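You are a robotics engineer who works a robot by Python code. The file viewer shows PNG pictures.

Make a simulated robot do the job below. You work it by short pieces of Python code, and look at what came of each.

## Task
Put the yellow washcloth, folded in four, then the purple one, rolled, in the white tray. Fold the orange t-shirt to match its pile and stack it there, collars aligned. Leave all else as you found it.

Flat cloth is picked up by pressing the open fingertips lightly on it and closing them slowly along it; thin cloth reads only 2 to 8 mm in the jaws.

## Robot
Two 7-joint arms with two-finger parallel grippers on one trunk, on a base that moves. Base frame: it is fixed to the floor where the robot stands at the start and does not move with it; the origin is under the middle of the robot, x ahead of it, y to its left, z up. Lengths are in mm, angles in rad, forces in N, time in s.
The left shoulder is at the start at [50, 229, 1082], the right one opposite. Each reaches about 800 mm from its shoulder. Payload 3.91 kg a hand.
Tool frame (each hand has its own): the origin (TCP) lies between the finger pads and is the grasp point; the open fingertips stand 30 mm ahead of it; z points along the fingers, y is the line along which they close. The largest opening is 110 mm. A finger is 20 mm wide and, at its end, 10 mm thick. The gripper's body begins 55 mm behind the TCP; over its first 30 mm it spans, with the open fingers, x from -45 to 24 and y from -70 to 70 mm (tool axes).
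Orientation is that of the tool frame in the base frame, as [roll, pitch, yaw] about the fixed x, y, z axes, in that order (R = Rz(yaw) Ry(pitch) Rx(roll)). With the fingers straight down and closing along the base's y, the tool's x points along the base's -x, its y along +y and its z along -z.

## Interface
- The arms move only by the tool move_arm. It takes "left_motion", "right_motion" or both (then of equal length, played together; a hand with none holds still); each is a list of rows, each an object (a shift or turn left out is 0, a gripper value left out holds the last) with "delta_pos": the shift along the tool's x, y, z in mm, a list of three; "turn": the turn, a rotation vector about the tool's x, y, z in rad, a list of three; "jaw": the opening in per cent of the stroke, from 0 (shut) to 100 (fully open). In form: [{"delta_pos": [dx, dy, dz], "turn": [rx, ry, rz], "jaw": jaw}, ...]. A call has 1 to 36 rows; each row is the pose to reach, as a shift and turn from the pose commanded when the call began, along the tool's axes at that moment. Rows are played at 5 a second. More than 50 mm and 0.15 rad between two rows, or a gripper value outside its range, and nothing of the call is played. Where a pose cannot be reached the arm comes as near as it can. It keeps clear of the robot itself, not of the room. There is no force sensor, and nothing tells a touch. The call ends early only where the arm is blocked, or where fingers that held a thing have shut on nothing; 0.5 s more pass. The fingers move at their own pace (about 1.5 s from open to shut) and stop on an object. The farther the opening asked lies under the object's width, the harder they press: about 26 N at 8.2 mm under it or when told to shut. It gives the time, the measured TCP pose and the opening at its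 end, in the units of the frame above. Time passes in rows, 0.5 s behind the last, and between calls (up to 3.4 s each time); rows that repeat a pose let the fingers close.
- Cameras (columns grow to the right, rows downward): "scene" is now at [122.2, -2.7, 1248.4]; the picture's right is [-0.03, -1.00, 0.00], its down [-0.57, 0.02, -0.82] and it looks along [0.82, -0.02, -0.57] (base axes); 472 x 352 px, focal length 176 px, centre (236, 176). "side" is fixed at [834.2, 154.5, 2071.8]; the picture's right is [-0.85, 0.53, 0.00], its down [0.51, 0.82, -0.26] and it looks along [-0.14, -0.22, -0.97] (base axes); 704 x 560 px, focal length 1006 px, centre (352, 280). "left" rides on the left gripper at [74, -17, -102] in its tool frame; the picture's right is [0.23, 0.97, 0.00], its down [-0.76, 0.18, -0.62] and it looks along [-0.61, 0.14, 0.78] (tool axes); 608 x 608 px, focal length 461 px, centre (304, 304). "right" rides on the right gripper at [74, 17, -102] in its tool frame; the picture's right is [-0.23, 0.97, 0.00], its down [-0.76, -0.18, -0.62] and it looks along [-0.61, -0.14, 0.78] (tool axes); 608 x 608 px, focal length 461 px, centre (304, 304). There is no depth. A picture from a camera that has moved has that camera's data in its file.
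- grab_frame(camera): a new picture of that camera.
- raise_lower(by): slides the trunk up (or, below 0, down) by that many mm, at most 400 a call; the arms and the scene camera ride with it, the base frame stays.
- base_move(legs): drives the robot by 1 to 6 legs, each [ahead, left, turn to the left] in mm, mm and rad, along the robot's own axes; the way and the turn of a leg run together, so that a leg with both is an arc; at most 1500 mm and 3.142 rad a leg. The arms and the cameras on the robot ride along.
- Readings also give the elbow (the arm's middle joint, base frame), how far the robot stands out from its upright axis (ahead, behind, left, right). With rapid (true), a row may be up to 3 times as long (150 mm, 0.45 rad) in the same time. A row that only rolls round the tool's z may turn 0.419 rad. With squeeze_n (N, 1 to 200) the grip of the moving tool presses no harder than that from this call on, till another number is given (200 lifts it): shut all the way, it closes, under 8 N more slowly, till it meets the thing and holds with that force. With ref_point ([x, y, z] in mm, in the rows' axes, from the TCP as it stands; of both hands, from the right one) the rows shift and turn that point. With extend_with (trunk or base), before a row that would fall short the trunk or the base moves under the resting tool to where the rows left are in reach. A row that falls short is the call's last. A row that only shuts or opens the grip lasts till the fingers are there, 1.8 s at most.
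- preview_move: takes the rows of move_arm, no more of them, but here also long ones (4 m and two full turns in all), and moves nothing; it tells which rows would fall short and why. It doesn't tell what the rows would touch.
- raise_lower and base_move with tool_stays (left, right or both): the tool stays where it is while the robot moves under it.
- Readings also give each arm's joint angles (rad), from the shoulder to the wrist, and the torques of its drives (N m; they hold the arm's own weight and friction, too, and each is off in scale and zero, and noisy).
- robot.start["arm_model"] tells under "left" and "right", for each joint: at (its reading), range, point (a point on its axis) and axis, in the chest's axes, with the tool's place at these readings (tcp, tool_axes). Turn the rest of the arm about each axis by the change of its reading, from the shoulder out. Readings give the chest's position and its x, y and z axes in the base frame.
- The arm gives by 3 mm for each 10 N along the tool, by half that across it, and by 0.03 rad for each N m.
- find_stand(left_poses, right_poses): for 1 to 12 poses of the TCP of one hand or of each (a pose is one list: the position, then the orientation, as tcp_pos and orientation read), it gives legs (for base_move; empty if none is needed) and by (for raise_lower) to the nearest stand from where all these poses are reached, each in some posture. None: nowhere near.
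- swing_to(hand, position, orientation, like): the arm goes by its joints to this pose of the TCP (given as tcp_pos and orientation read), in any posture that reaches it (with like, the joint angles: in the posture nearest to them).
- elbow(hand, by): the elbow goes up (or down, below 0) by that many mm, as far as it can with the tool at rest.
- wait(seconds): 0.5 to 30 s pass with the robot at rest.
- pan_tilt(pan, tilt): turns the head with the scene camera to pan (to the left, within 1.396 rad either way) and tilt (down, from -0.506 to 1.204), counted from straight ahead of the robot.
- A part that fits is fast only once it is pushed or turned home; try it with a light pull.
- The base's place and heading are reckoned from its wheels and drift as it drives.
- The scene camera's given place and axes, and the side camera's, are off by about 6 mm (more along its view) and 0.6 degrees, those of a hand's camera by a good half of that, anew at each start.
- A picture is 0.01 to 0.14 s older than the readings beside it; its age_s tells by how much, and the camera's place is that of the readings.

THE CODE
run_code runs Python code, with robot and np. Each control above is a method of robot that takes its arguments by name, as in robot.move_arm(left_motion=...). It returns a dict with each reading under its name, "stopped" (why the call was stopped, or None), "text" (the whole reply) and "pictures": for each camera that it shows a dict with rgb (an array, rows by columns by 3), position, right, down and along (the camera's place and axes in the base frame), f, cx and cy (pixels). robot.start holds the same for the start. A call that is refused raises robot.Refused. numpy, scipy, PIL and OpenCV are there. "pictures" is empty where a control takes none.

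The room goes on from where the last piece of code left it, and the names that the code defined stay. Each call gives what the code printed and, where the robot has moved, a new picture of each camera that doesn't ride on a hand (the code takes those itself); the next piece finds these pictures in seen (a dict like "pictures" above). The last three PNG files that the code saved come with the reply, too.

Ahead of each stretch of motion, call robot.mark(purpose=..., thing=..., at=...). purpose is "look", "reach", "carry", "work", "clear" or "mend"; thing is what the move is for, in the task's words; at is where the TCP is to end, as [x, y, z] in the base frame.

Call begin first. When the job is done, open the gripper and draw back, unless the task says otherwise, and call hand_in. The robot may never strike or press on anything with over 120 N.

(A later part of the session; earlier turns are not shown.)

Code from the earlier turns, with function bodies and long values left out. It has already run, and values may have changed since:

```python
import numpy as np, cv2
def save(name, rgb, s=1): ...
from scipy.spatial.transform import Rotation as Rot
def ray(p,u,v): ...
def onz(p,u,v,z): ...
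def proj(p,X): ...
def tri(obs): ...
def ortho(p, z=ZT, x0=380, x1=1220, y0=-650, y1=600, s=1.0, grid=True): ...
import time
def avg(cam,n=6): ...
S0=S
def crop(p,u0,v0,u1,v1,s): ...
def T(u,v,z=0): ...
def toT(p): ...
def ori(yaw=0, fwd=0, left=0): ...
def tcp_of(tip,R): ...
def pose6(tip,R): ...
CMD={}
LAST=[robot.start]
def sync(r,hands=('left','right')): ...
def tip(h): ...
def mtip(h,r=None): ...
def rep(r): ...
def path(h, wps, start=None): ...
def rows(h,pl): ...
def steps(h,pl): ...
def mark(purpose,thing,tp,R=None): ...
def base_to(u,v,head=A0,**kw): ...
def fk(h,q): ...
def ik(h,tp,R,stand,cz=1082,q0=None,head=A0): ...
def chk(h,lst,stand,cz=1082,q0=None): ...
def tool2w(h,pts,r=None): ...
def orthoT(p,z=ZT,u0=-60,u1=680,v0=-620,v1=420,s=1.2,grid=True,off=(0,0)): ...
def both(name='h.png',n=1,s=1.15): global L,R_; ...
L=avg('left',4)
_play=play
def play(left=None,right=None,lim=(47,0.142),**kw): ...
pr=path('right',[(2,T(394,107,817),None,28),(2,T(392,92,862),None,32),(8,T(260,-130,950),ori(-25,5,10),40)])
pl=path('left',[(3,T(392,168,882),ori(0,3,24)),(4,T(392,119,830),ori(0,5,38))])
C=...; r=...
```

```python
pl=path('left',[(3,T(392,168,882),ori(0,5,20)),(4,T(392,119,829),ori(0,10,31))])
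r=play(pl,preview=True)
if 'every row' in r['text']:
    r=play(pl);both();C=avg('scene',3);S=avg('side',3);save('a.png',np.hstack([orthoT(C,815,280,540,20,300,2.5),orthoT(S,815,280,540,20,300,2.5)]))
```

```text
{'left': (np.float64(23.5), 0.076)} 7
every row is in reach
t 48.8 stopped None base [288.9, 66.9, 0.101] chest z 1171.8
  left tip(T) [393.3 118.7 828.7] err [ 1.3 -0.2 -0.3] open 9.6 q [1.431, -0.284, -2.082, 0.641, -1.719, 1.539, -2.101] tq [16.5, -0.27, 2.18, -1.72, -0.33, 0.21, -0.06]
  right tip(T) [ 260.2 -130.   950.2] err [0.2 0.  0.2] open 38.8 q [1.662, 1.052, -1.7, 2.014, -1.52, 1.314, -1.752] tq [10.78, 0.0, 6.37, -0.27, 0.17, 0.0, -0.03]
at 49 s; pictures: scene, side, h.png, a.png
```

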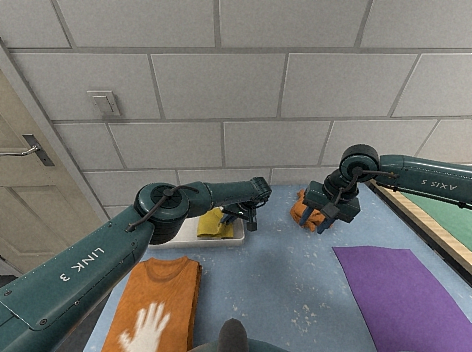

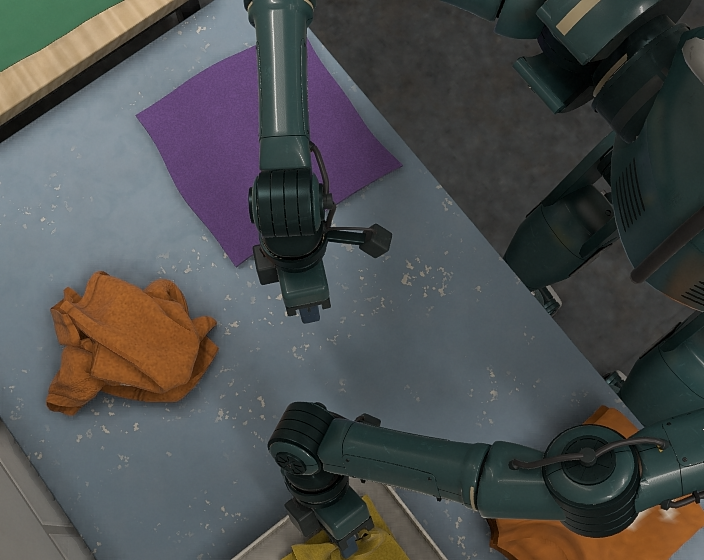

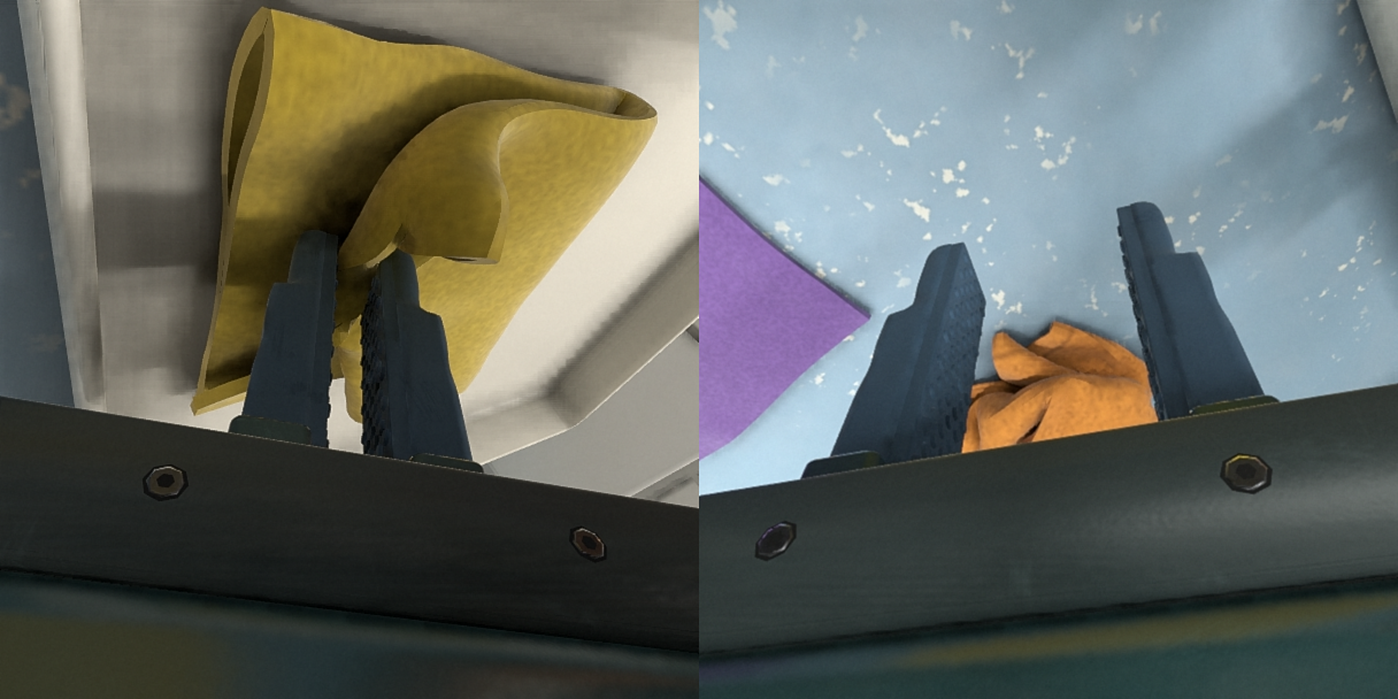

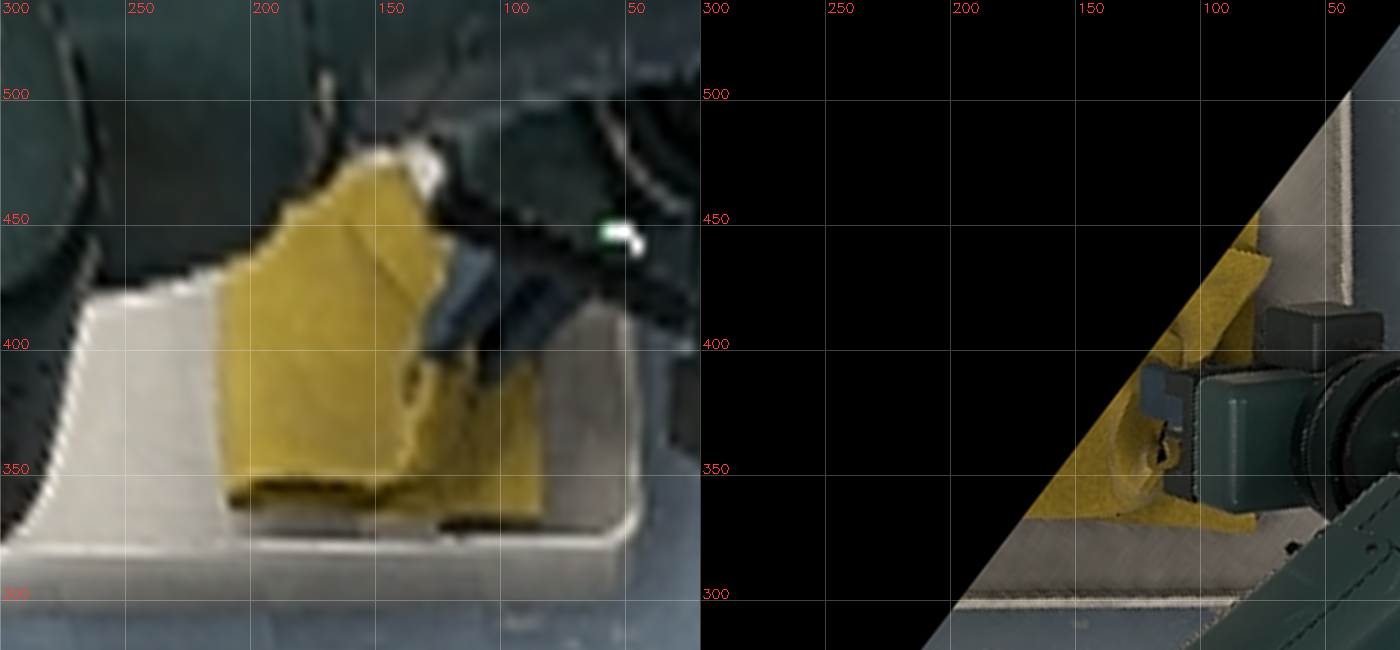

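```python
mark('clear','yellow washcloth',T(350,140,930))
pl=path('left',[(2,T(392,118,832),None,27),(2,T(389,102,856),ori(0,10,28),32),(4,T(350,135,925),ori(5,3,5),34)])
r=play(pl);both();C=avg('scene',3);S=avg('side',3);save('a.png',np.hstack([orthoT(L,815,280,540,20,300,2.5),orthoT(S,815,280,540,20,300,2.5)]))
```

```text
t 51.0 stopped None base [288.9, 66.9, 0.101] chest z 1172.0
  left tip(T) [350.8 134.4 925.4] err [ 0.8 -0.5  0.4] open 32.5 q [1.667, 0.234, -1.805, 1.356, -1.524, 1.44, -1.948] tq [15.73, 0.21, 5.07, -1.38, 0.0, 0.06, -0.15]
  right tip(T) [ 260.1 -130.1  950.2] err [ 0.1 -0.1  0.2] open 38.8 q [1.662, 1.054, -1.7, 2.014, -1.52, 1.312, -1.752] tq [10.83, -1.32, 6.17, -0.31, 0.01, -0.07, 0.02]
at 51 s; pictures: scene, side, h.png, a.png
```

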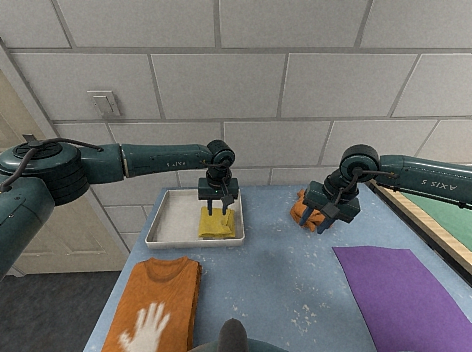

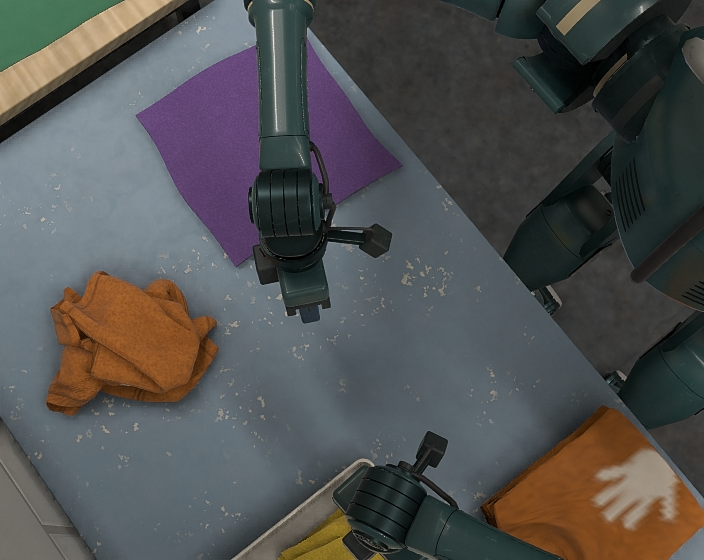

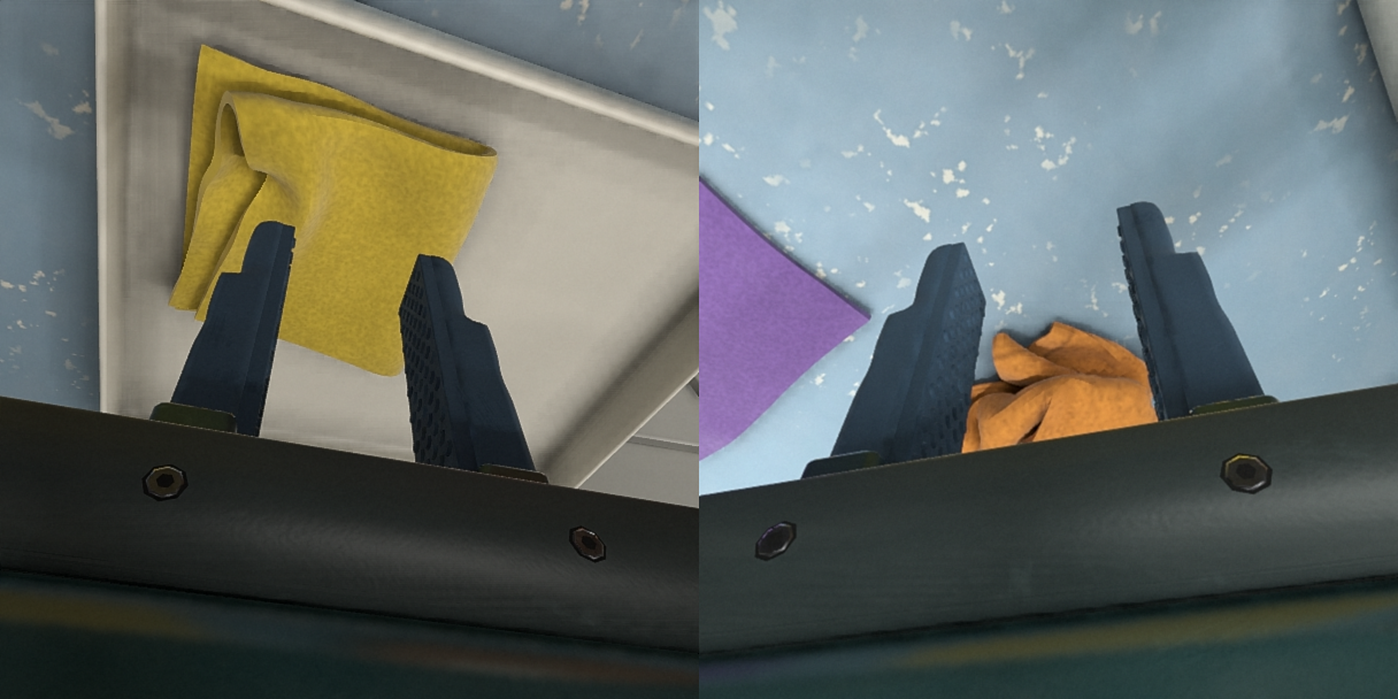

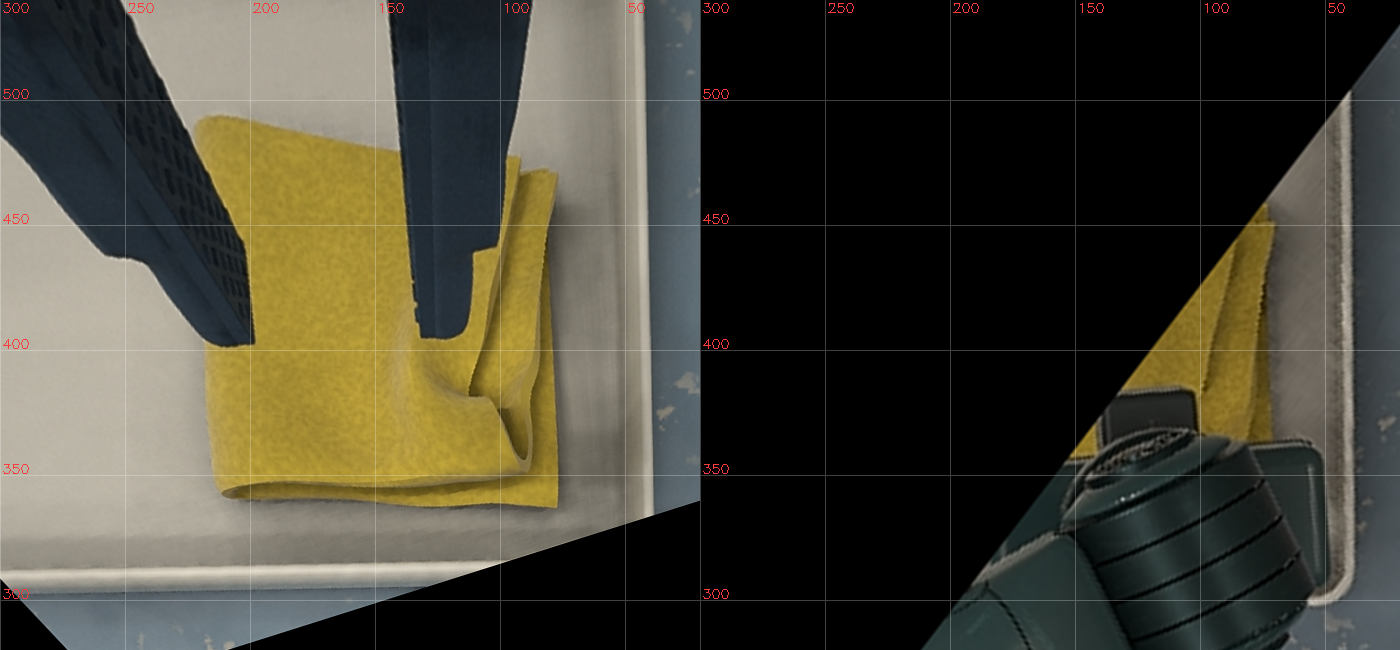

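```python
L=avg('left',5);save('a.png',crop(L,130,20,450,340,3.5));save('b.png',crop(C,180,190,260,250,12))
```

```text
at 51 s; pictures: a.png, b.png
```

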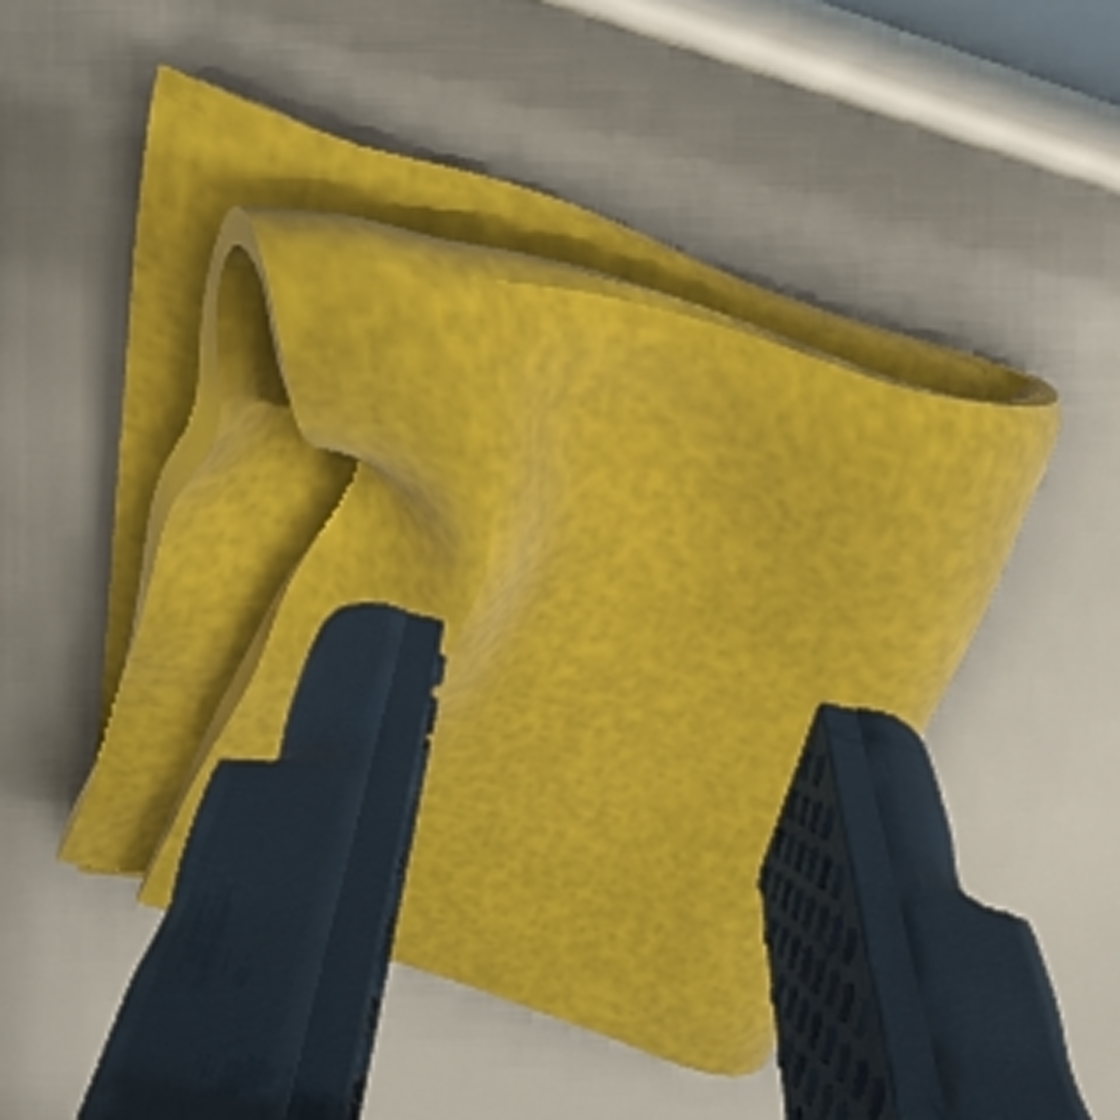

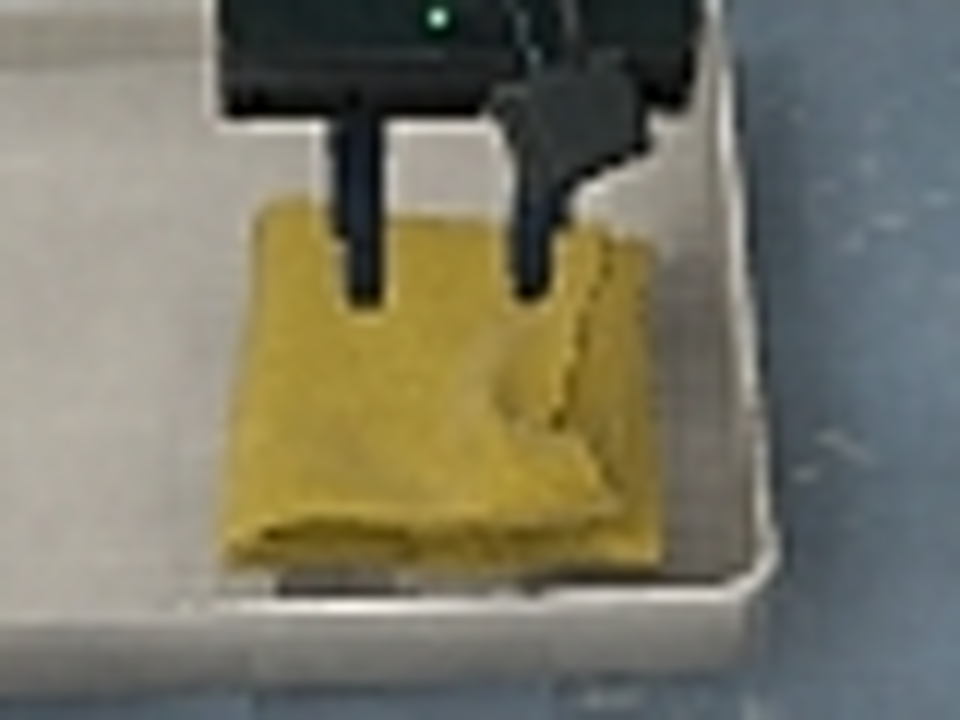

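```python
mark('work','yellow washcloth',T(390,128,816))
R0=ori(0,0,0)
pl=path('left',[(4,T(388,135,840),R0,34),(2,T(390,135,817))])
pl+=path('left',[(4,T(390,126.5,816),None,51)],start=pl[-1])
r=play(pl)
mark('clear','yellow washcloth',T(330,120,930))
r=play(path('left',[(2,T(388,126,845)),(4,T(335,125,925),ori(12,0,0),45)]));both();S=avg('side',3);save('a.png',np.hstack([orthoT(L,818,280,540,20,300,2.5),orthoT(S,818,280,540,20,300,2.5)]))
```

```text
t 53.4 stopped None base [288.9, 66.9, 0.101] chest z 1171.9
  left tip(T) [391.9 126.9 821.2] err [1.9 0.6 5.2] open 50.6 q [1.433, 0.11, -1.812, 0.956, -1.541, 1.281, -2.288] tq [12.14, -0.82, 2.37, -0.02, 0.26, -0.69, -0.08]
  right tip(T) [ 259.6 -129.9  950.3] err [-0.4  0.   0.3] open 38.8 q [1.662, 1.052, -1.7, 2.014, -1.52, 1.312, -1.752] tq [10.74, -0.66, 6.28, -0.45, 0.07, -0.18, -0.04]
t 55.2 stopped None base [289.0, 66.9, 0.101] chest z 1171.4
  left tip(T) [336.1 124.6 924.7] err [ 1.1 -0.2 -0.3] open 45.3 q [1.651, 0.272, -1.775, 1.391, -1.459, 1.403, -1.831] tq [15.54, -0.03, 5.25, -1.16, 0.09, 0.0, -0.14]
  right tip(T) [ 260.3 -129.9  950. ] err [ 0.3  0.1 -0. ] open 38.8 q [1.662, 1.052, -1.698, 2.014, -1.518, 1.314, -1.752] tq [10.93, -0.69, 6.16, -0.23, 0.08, -0.12, 0.0]
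at 55 s; pictures: scene, side, h.png, a.png
```

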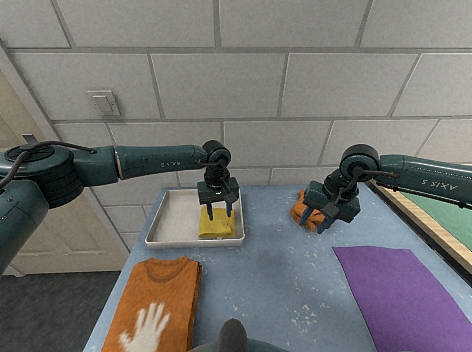

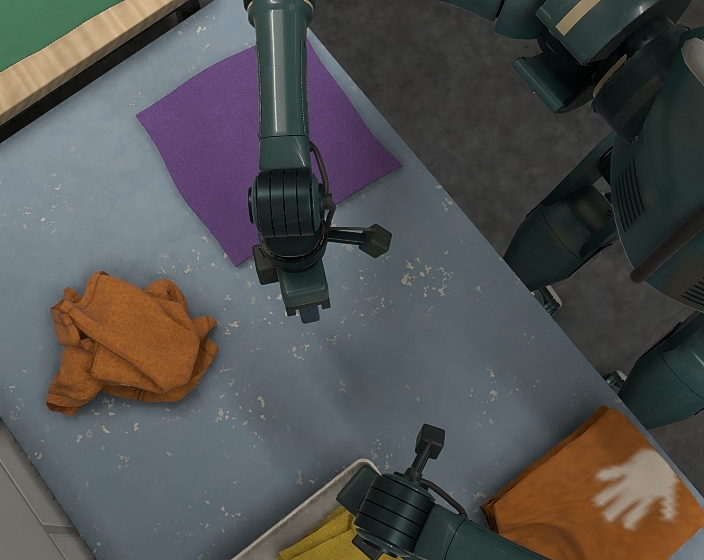

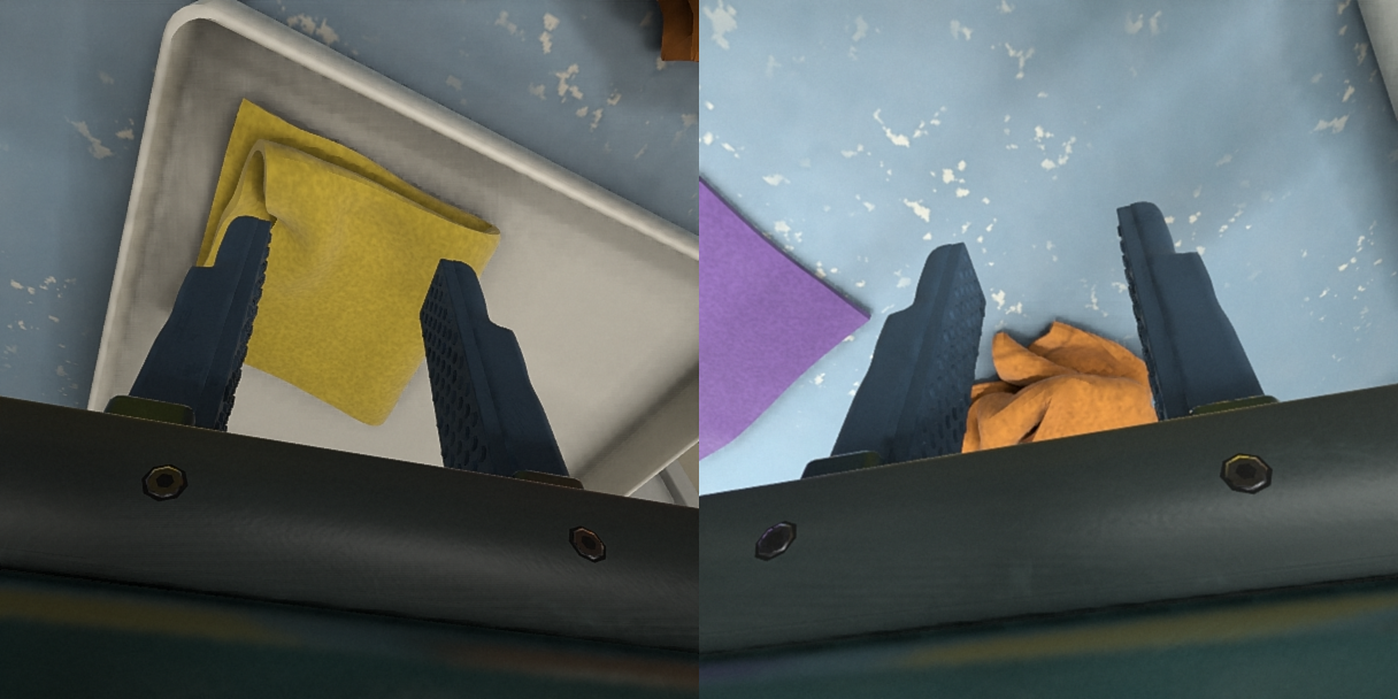

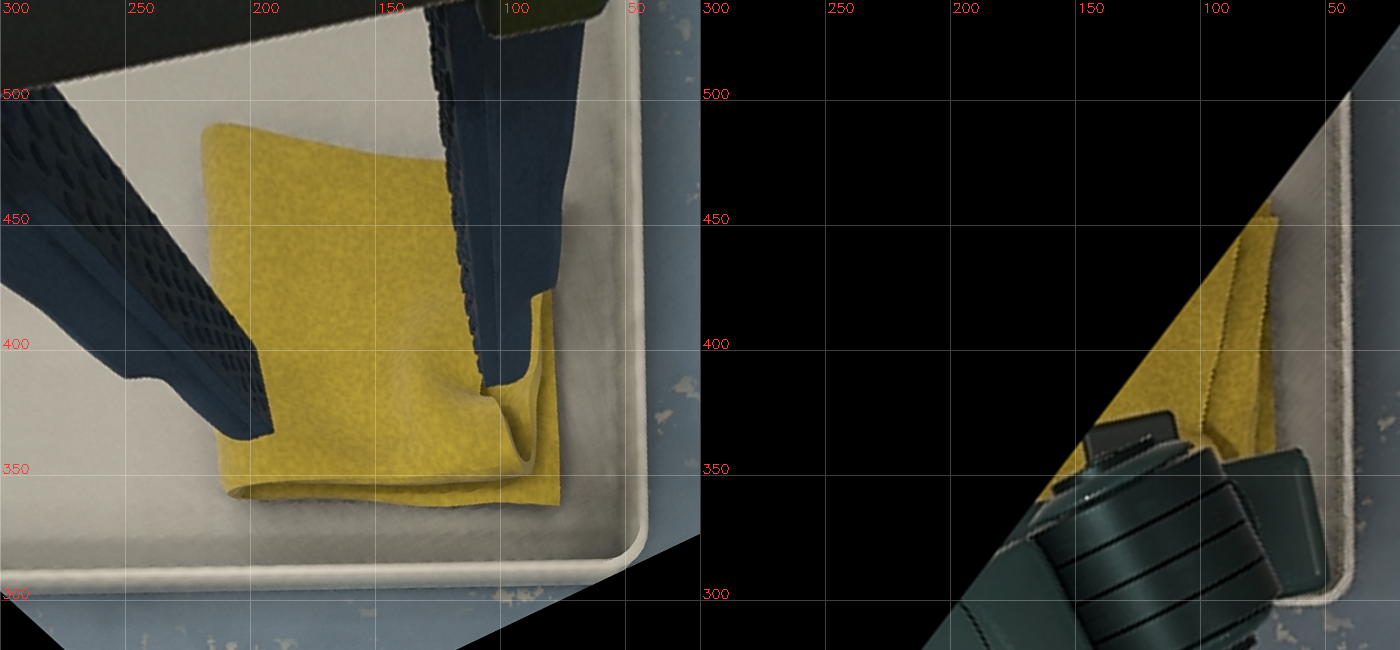

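```python
import shutil,importlib,sys,os
print(sys.version,os.cpu_count(),[ (x,shutil.which(x)) for x in ('gcc','cc','g++','clang')])
for m in ('numba','matplotlib','skimage'):
    print(m,importlib.util.find_spec(m) is not None)
for n,(a,b) in dict(NL=(402,165),NR=(299,21),FL=(236,266),FR=(136,116)).items(): print(n,toT(onz(S0,a,b,806)))
save('a.png',orthoT(S0,806,-30,330,-570,-190,2.5))
```

```text
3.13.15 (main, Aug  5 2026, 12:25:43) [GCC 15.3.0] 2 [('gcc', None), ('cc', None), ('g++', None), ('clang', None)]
numba False
matplotlib False
skimage False
NL [  24.2 -236.2  806. ]
NR [   5.7 -492.8  806. ]
FL [ 283.6 -257.4  806. ]
FR [ 267.7 -512.4  806. ]
at 55 s; pictures: a.png
```

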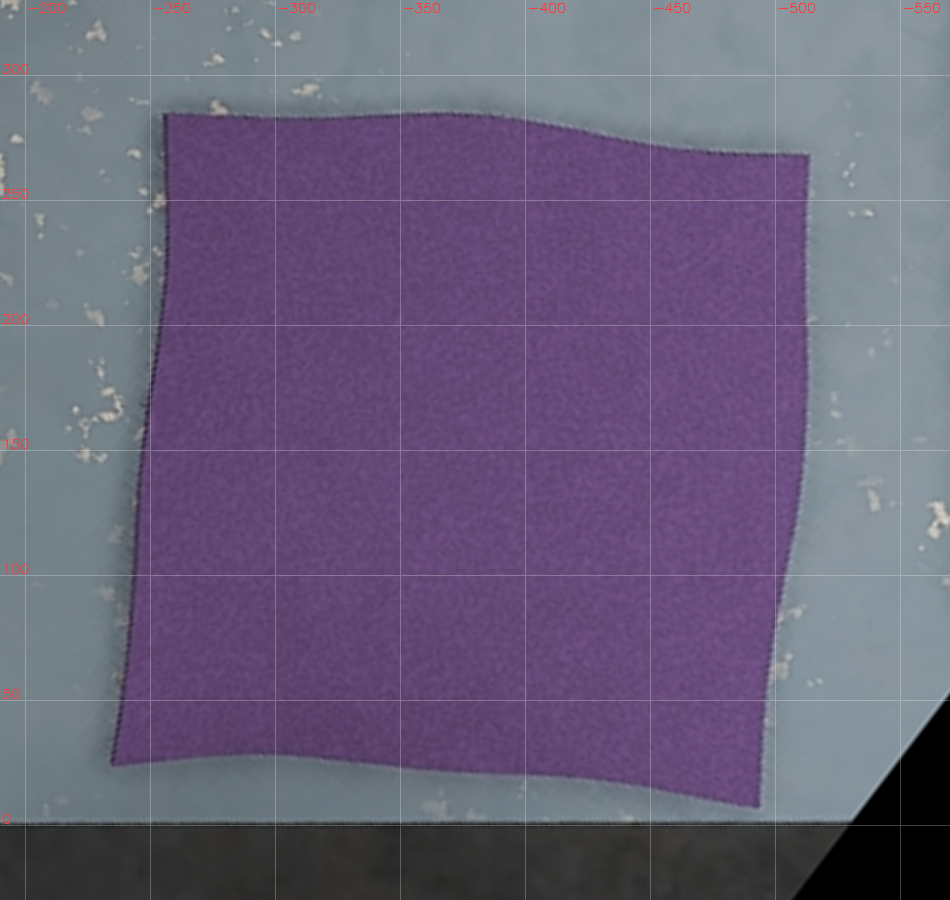

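```python
src=r'''
import numpy as np, cv2
class Sim:
    def __init__(s,Leg=12,N=27,Lt=259,th=3.,mu_t=.5,mu_c=.6,mu_f=1.1):
        s.N=N;s.l=Lt/(N-1);s.B=Leg**3;s.th=th;s.mu=(mu_t,mu_c,mu_f)
        s.x=np.stack([np.arange(N)*s.l,np.full(N,th/2)],1)
        k=3;s.sa=np.arange((N-1)*k+1)/k;i=np.minimum(s.sa.astype(int),N-2);f=s.sa-i
        s.W=np.zeros((len(i),N));s.W[np.arange(len(i)),i]=1-f;s.W[np.arange(len(i)),i+1]=f
        j=np.arange(N-1);s.ok=(np.maximum(j[None]-s.sa[:,None],s.sa[:,None]-j[None]-1)*s.l>6.5)
        s.caps=np.zeros((0,5));s.frames=[];s.F=np.zeros(0)
    def con(s,x,caps,m=0):
        P=s.W@x;N=s.N;out=[]
        g=x[:,1]-s.th/2;i=np.where(g<m)[0]
        out.append((g[i],np.tile([0,1.],(len(i),1)),np.eye(N)[i],np.full(len(i),1500.),np.full(len(i),s.mu[0]),np.full(len(i),-1),np.zeros(len(i))))
        a=x[:-1];e=x[1:]-a;D=P[:,None]-a[None];t=np.clip((D*e).sum(-1)/(e*e).sum(-1),0,1);D=D-t[...,None]*e;d=np.sqrt((D*D).sum(-1))+1e-9
        i,j=np.where((d-s.th<m)&s.ok);Wc=s.W[i].copy();r=np.arange(len(i));Wc[r,j]-=1-t[i,j];Wc[r,j+1]-=t[i,j]
        out.append((d[i,j]-s.th,D[i,j]/d[i,j,None],Wc,np.full(len(i),400.),np.full(len(i),s.mu[1]),np.full(len(i),-1),np.zeros(len(i))))
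        if len(caps):
            a=caps[:,:2];e=caps[:,2:4]-a;D=P[:,None]-a[None];t=np.clip((D*e).sum(-1)/(e*e).sum(-1),0,1);D=D-t[...,None]*e;d=np.sqrt((D*D).sum(-1))+1e-9
            g=d-caps[:,4]-s.th/2;i,j=np.where(g<m)
            out.append((g[i,j],D[i,j]/d[i,j,None],s.W[i],np.full(len(i),150.),np.full(len(i),s.mu[2]),j,t[i,j]))
        return [np.concatenate(c) for c in zip(*out)]
    def EG(s,x,xp,caps,fr,pin,H=True):
        N=s.N;e=x[1:]-x[:-1];ln=np.sqrt((e*e).sum(1));ks=3000;c=1.5
        th=np.arctan2(e[:-1,0]*e[1:,1]-e[:-1,1]*e[1:,0],(e[:-1]*e[1:]).sum(1));kb=s.B/s.l
        g,n,Wc,k,mu,_,_=s.con(x,caps)
        Jt,t0,fN=fr;ut=Jt@(x-xp).ravel()-t0;sq=np.sqrt(ut*ut+.01**2)
        E=ks/2*((ln-s.l)**2).sum()+kb/2*(th*th).sum()+s.l*x[:,1].sum()+c/2*((x-xp)**2).sum()+(k*g*g).sum()/2+(fN*sq).sum()
        for i,p in pin: E+=250*((x[i]-p)**2).sum()
        if not H: return E
        r=np.arange(N-1);Js=np.zeros((N-1,N,2));u=e/ln[:,None];Js[r,r]=-u;Js[r,r+1]=u;Js=Js.reshape(N-1,-1)
        Ja=np.zeros((N-1,N,2));q=np.stack([-u[:,1],u[:,0]],1)/ln[:,None];Ja[r,r]=-q;Ja[r,r+1]=q;Ja=Ja.reshape(N-1,-1);Jb=Ja[1:]-Ja[:-1]
        Jn=(Wc[:,:,None]*n[:,None,:]).reshape(len(g),2*N)
        G=ks*Js.T@(ln-s.l)+kb*Jb.T@th+c*(x-xp).ravel()+Jn.T@(k*g)+Jt.T@(fN*ut/sq);G[1::2]+=s.l
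        Hh=ks*Js.T@Js+kb*Jb.T@Jb+c*np.eye(2*N)+Jn.T@(k[:,None]*Jn)+Jt.T@((fN/sq)[:,None]*Jt)+Ja.T@((np.maximum(ks*(ln-s.l),0)*ln)[:,None]*Ja)
        for i,p in pin: G[2*i:2*i+2]+=500*(x[i]-p);Hh[2*i,2*i]+=500;Hh[2*i+1,2*i+1]+=500
        return E,G,Hh
    def step(s,caps=None,pin=()):
        caps=np.zeros((0,5)) if caps is None else caps
        old=s.caps if len(s.caps)==len(caps) else caps
        xp=s.x.copy();g,n,Wc,k,mu,j,t=s.con(xp,old);tt=np.stack([-n[:,1],n[:,0]],1)
        Jt=(Wc[:,:,None]*tt[:,None,:]).reshape(len(g),2*s.N);t0=np.zeros(len(g));m=j>=0
        if m.any(): dc=caps-old;t0[m]=((dc[j[m],:2]*(1-t[m,None])+dc[j[m],2:4]*t[m,None])*tt[m]).sum(1)
        s.F=np.zeros(len(caps));np.add.at(s.F,j[m],-(k*g)[m])
        fr=(Jt,t0,-mu*k*g);x=xp+getattr(s,'dx',0)*.7
        for it in range(14):
            E,G,H=s.EG(x,xp,caps,fr,pin);d=-np.linalg.solve(H,G).reshape(-1,2);mx=np.abs(d).max()
            if mx>1:d/=mx
            a=1
            while a>.02 and s.EG(x+a*d,xp,caps,fr,pin,False)>E:a/=2
            x=x+a*d
            if mx<.003:break
        s.dx=np.clip(x-xp,-.7,.7);s.x=x;s.caps=caps
    def turns(s):
        e=np.diff(s.x,axis=0);a=np.unwrap(np.arctan2(e[:,1],e[:,0]));return (a[0]-a[-1])/-2/np.pi
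    def snap(s,txt=''):
        sc=2.2;im=np.full((150,330,3),255,np.uint8);x0=s.x[:,0].min()-35
        f=lambda p:(int((p[0]-x0)*sc),int(140-p[1]*sc))
        cv2.line(im,(0,140),(330,140),(0,0,0),1)
        for c in s.caps: cv2.line(im,f(c[:2]),f(c[2:4]),(60,110,160),int(2*c[4]*sc))
        for i in range(s.N-1): cv2.line(im,f(s.x[i]),f(s.x[i+1]),(255,0,0) if i==0 else (130,40,160),int(s.th*sc)-2)
        cv2.putText(im,'%s x%.0f n%.2f F%.0f'%(txt,x0+35,s.turns(),s.F.sum()),(3,12),0,.4,(0,0,0),1);cv2.rectangle(im,(0,0),(329,149),(150,150,150));s.frames.append(im)
def hand(u,z,fwd,w):
    a=np.radians(fwd);d=np.array([np.sin(a),-np.cos(a)]);y=np.array([np.cos(a),np.sin(a)]);c=np.array([u,z]);o=[]
    for sg in(-1,1):
        p=c+sg*y*(w/2+2)-d*2;o.append([*p,*(p-d*80),2])
        p=c+sg*y*(w/2+6)-d*4;o.append([*p,*(p-d*78),4])
    return np.array(o)
def go(s,a,b,fn=hand,st=.5):
    a=np.array(a,float);b=np.array(b,float);n=max(1,int(np.abs(fn(*a)-fn(*b))[:,:2].max()/st))
    for i in range(1,n+1): s.step(fn(*(a+(b-a)*i/n)))
    return b
def sheet(fr,n=4):
    fr=fr+[np.full_like(fr[0],255)]*(-len(fr)%n);return np.vstack([np.hstack(fr[i:i+n]) for i in range(0,len(fr),n)])
def firstfold(s,f):
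    for t in np.linspace(0,np.pi,int(f*6)): s.step(pin=[(0,np.array([f-f*np.cos(t),1.5+3*t/np.pi+.75*f*np.sin(t)]))])
    for i in range(120): s.step()
'''
open('cl2d.py','w').write(src)
import importlib,cl2d,copy;importlib.reload(cl2d)
t0=time.time();fr=[]
for Leg in (9,12):
  for f in (25,32,40,60):
    s=cl2d.Sim(Leg=Leg);cl2d.firstfold(s,f);s.snap('L%d f%d'%(Leg,f));fr+=s.frames
print(time.time()-t0);save('a.png',cl2d.sheet(fr))
```

```text
3.7037007808685303
at 55 s; pictures: a.png
```

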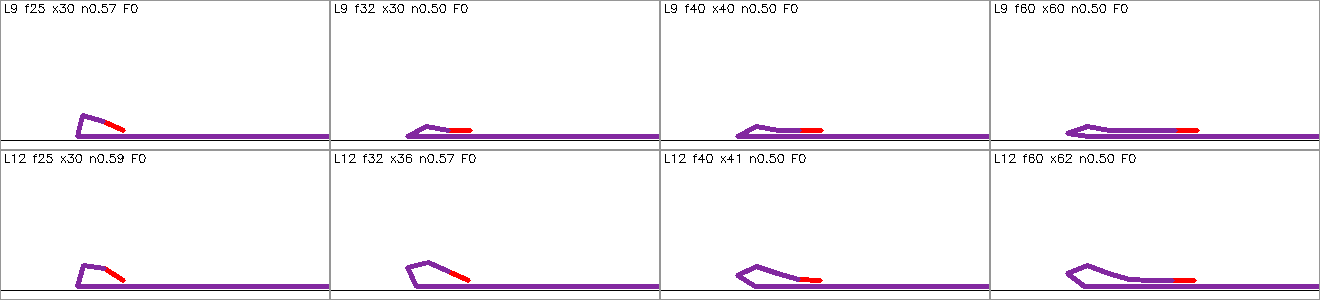

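```python
from cl2d import Sim,go,hand,firstfold,sheet
def bundle(s):
    P=s.W@s.x;m=P[:,1]>3.2
    return P[:,0].min()-1.5,(P[m,0].max()+1.5 if m.any() else 0),P[:,1].max()+1.5
def rest(s,n=60):
    for i in range(n): s.step()
fr=[]
for Leg,N,hz in ((12,27,3.5),(12,27,2.5),(14,23,3.5)):
    s=Sim(Leg=Leg,N=N);firstfold(s,36);s.snap('fold')
    a,b,h=bundle(s);w=b-a+4
    p=go(s,((a+b)/2,30,0,w),((a+b)/2,hz,0,w));s.snap('down')
    p=go(s,p,(a+12+4,hz,0,24));s.snap('close')
    p=go(s,p,(a+6+6,hz,0,12));s.snap('close')
    p=go(s,p,(a+6+22,hz+14,-45,12));s.snap('pitch')
    p=go(s,p,(a+6+32,hz+14,-45,18));s.snap('fwd')
    p=go(s,p,(a+6+62,hz+22,-20,24));s.snap('out')
    rest(s);s.snap('rest');fr+=s.frames
save('a.png',sheet(fr))
```

```text
at 55 s; pictures: a.png
```

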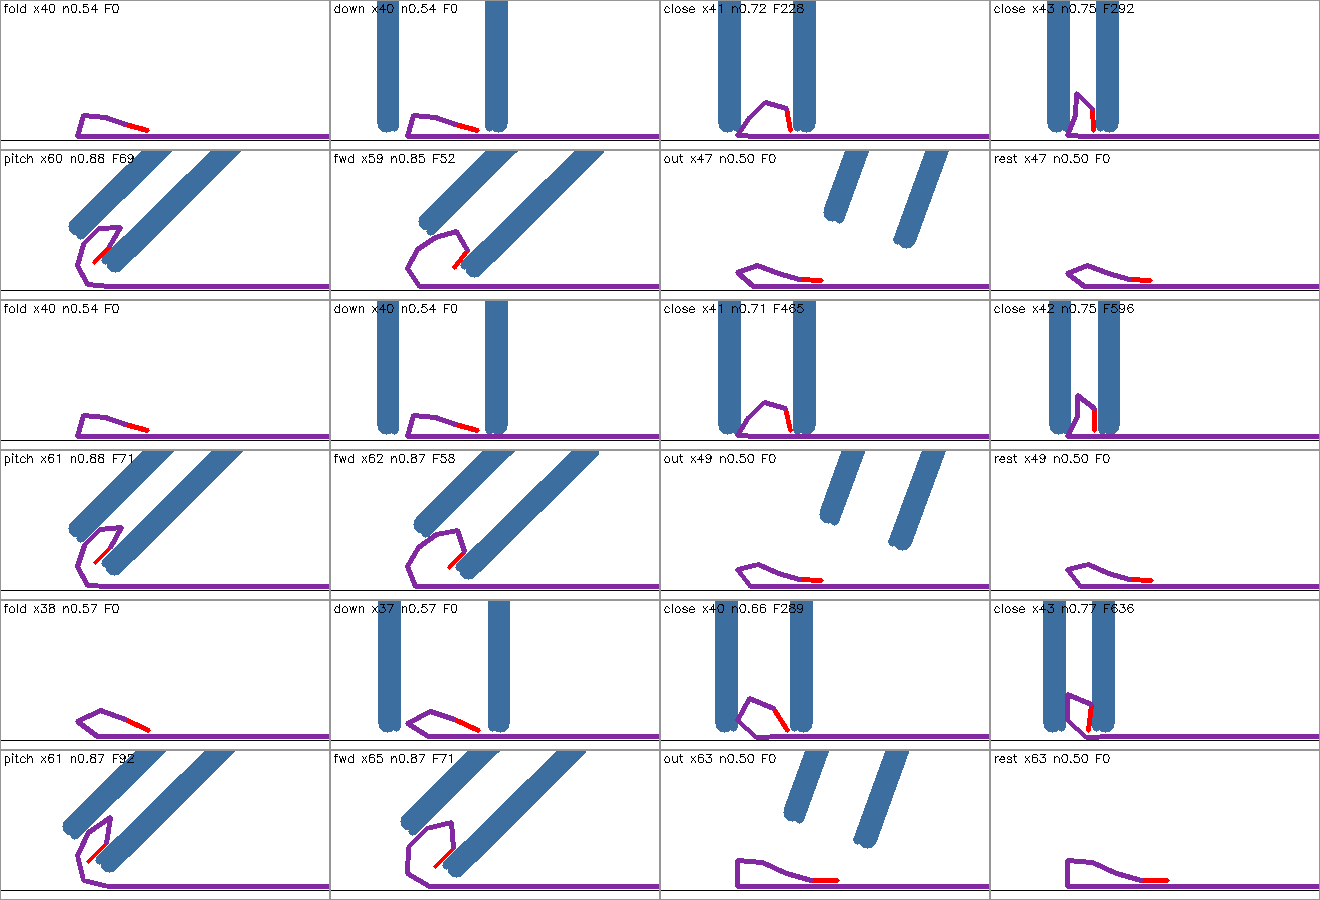

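```python
def hand2(un,zn,fwd,w):
    # placed by the near finger's inner tip corner
    a=np.radians(fwd);y=np.array([np.cos(a),np.sin(a)]);c=np.array([un,zn])+y*w/2
    return hand(c[0],c[1],fwd,w)
fr=[]
for Leg,N,f in ((12,27,36),(14,23,36),(12,33,42)):
    s=Sim(Leg=Leg,N=N);firstfold(s,f)
    a,b,h=bundle(s);w=b-a+4
    p=go(s,(a-2,30,0,w),(a-2,3.3,0,w),hand2)
    p=go(s,p,(a+3,3.3,0,22),hand2);s.snap('close')
    p=go(s,p,(a+12,14,-30,21),hand2);s.snap('pitch')
    p=go(s,p,(a+25,19,-35,25),hand2);s.snap('pitch')
    p=go(s,p,(a+38,17,-20,36),hand2);s.snap('fwd')
    p=go(s,p,(a+50,14,-10,42),hand2);s.snap('fwd')
    p=go(s,p,(a+62,12,0,42),hand2);s.snap('fwd')
    p=go(s,p,(a+66,40,0,42),hand2);s.snap('out')
    rest(s);s.snap('rest');fr+=s.frames
save('a.png',sheet(fr))
```

```text
at 55 s; pictures: a.png
```

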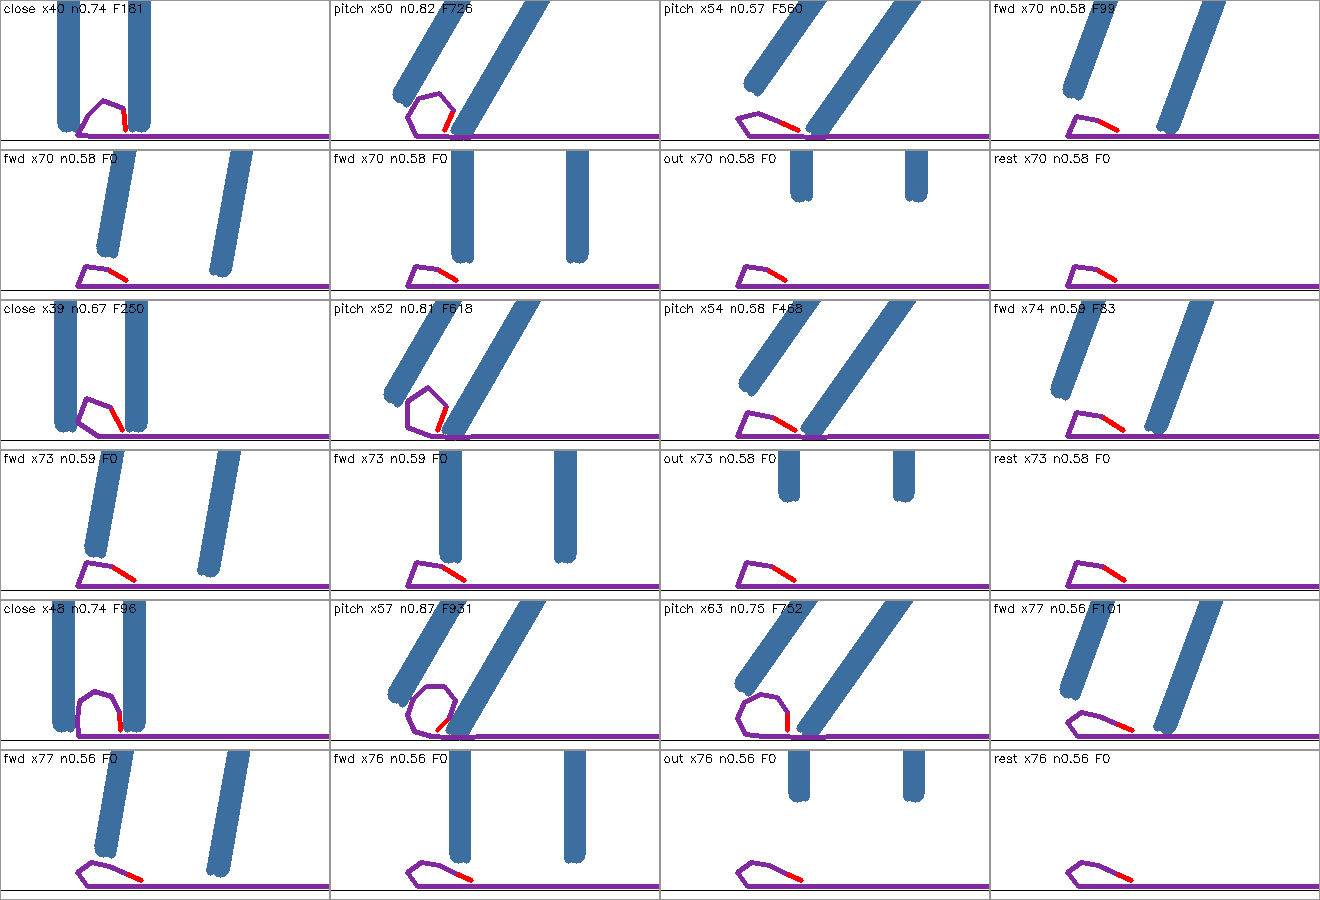

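```python
def hand3(un,zn,uf,zf):
    d=np.array([uf-un,zf-zn]);return hand((un+uf)/2,(zn+zf)/2,np.degrees(np.arctan2(d[1],d[0])),np.hypot(*d))
def trial(par,f,wps,snap=True):
    s=Sim(**par);firstfold(s,f);a,b,h=bundle(s)
    p=go(s,(a-2,12,b+2,12),(a-2,3.3,b+2,3.3),hand3)
    for w in wps:
        p=go(s,p,np.array(w)+[a,0,a,0],hand3)
        if snap:s.snap()
    rest(s)
    if snap:s.snap('rest')
    return s
PARS=[dict(Leg=12,N=27),dict(Leg=14,N=23,mu_c=.45),dict(Leg=11,N=33,mu_c=.8)]
wps=[(3,3.3,25,3.3),(12,13,29,6),(21,15,33,7.5),(30,13,46,7.5),(42,11,62,7.5),(54,10,76,8),(58,30,80,28)]
fr=[]
for par in PARS: fr+=trial(par,38,wps).frames
save('a.png',sheet(fr))
```

```text
at 55 s; pictures: a.png
```

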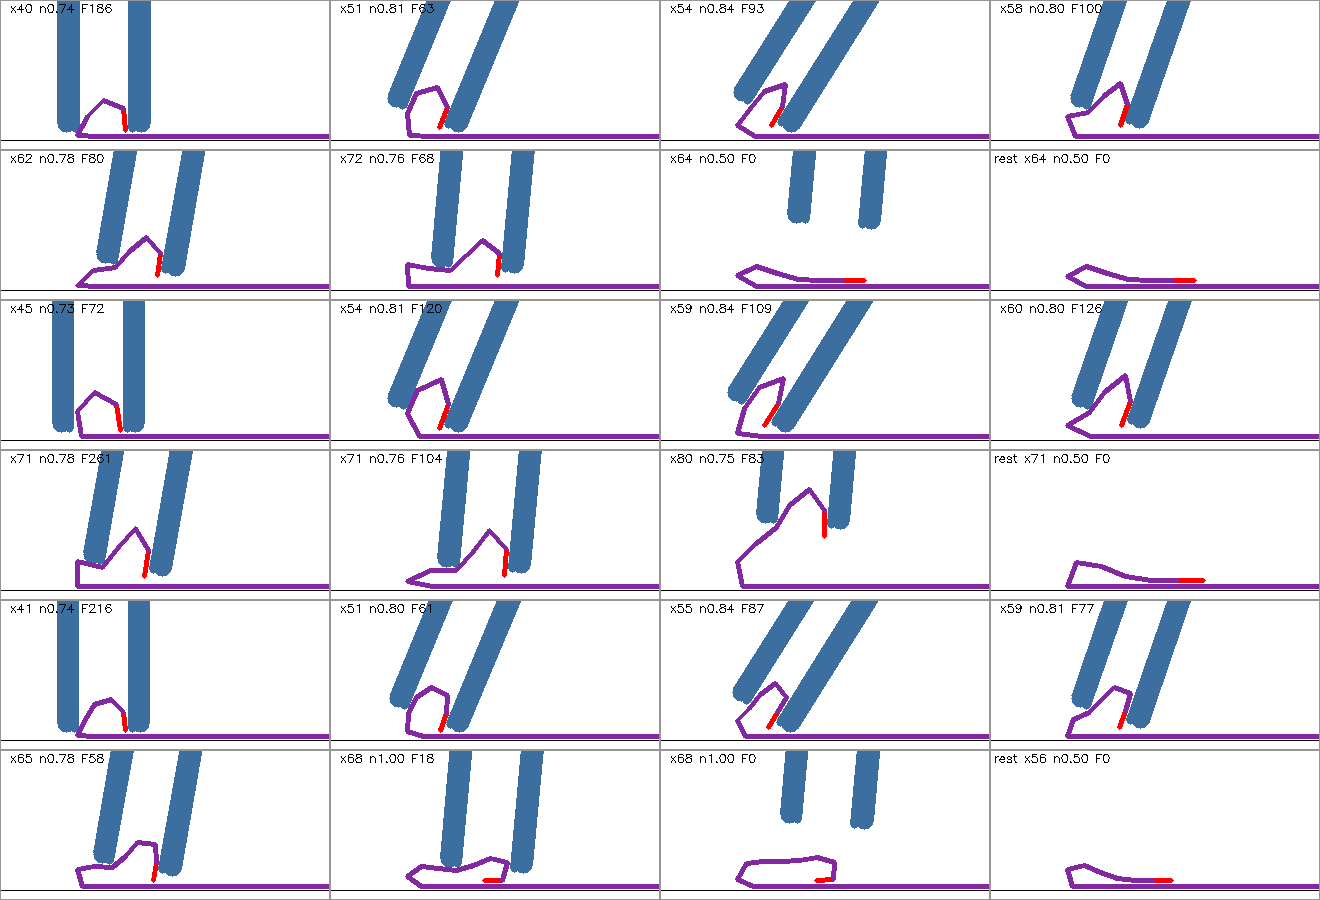

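```python
def flip(s,f0=20,d=20,zn=1.5,f1=-45,ahead=18,zend=8,Fc=900,snap=True,op=10,out=(22,16),fo=-30):
    a,b,h=bundle(s);r=np.radians(f0)
    w=(d+2)/np.cos(r)
    p=go(s,(a-2,zn+h+4,f0,w),(a-2,zn,f0,w),hand2)
    if snap:s.snap('down')
    while p[3]>4 and min(s.F[0],s.F[2])<Fc/2: p=go(s,p,p+[.25,0,0,-.5],hand2)
    if snap:s.snap('close')
    w=p[3];c=p[:2]+w/2*np.array([np.cos(r),np.sin(r)]);p=np.array([*c,f0,w])
    W=b-a;ze=zend+(w/2+8)*np.sin(np.radians(-f1))
    p=go(s,p,((c[0]+b+ahead)/2,max(ze,.7*(b-c[0]))+4,(f0+f1)/2,w))
    if snap:s.snap('mid')
    p=go(s,p,(b+ahead,ze,f1,w))
    if snap:s.snap('end')
    p=go(s,p,p+[-op/2*np.cos(np.radians(f1)),-op/2*np.sin(np.radians(f1)),0,op])
    if snap:s.snap('open')
    p=go(s,p,p+[out[0],out[1],fo-f1,0])
    if snap:s.snap('out')
    p=go(s,p,p+[5,25,0,0]);rest(s,80)
    if snap:s.snap('rest')
fr=[]
for par in PARS:
    s=Sim(**par);firstfold(s,38);s.snap('fold');flip(s);fr+=s.frames
save('a.png',sheet(fr))
```

```text
at 55 s; pictures: a.png
```

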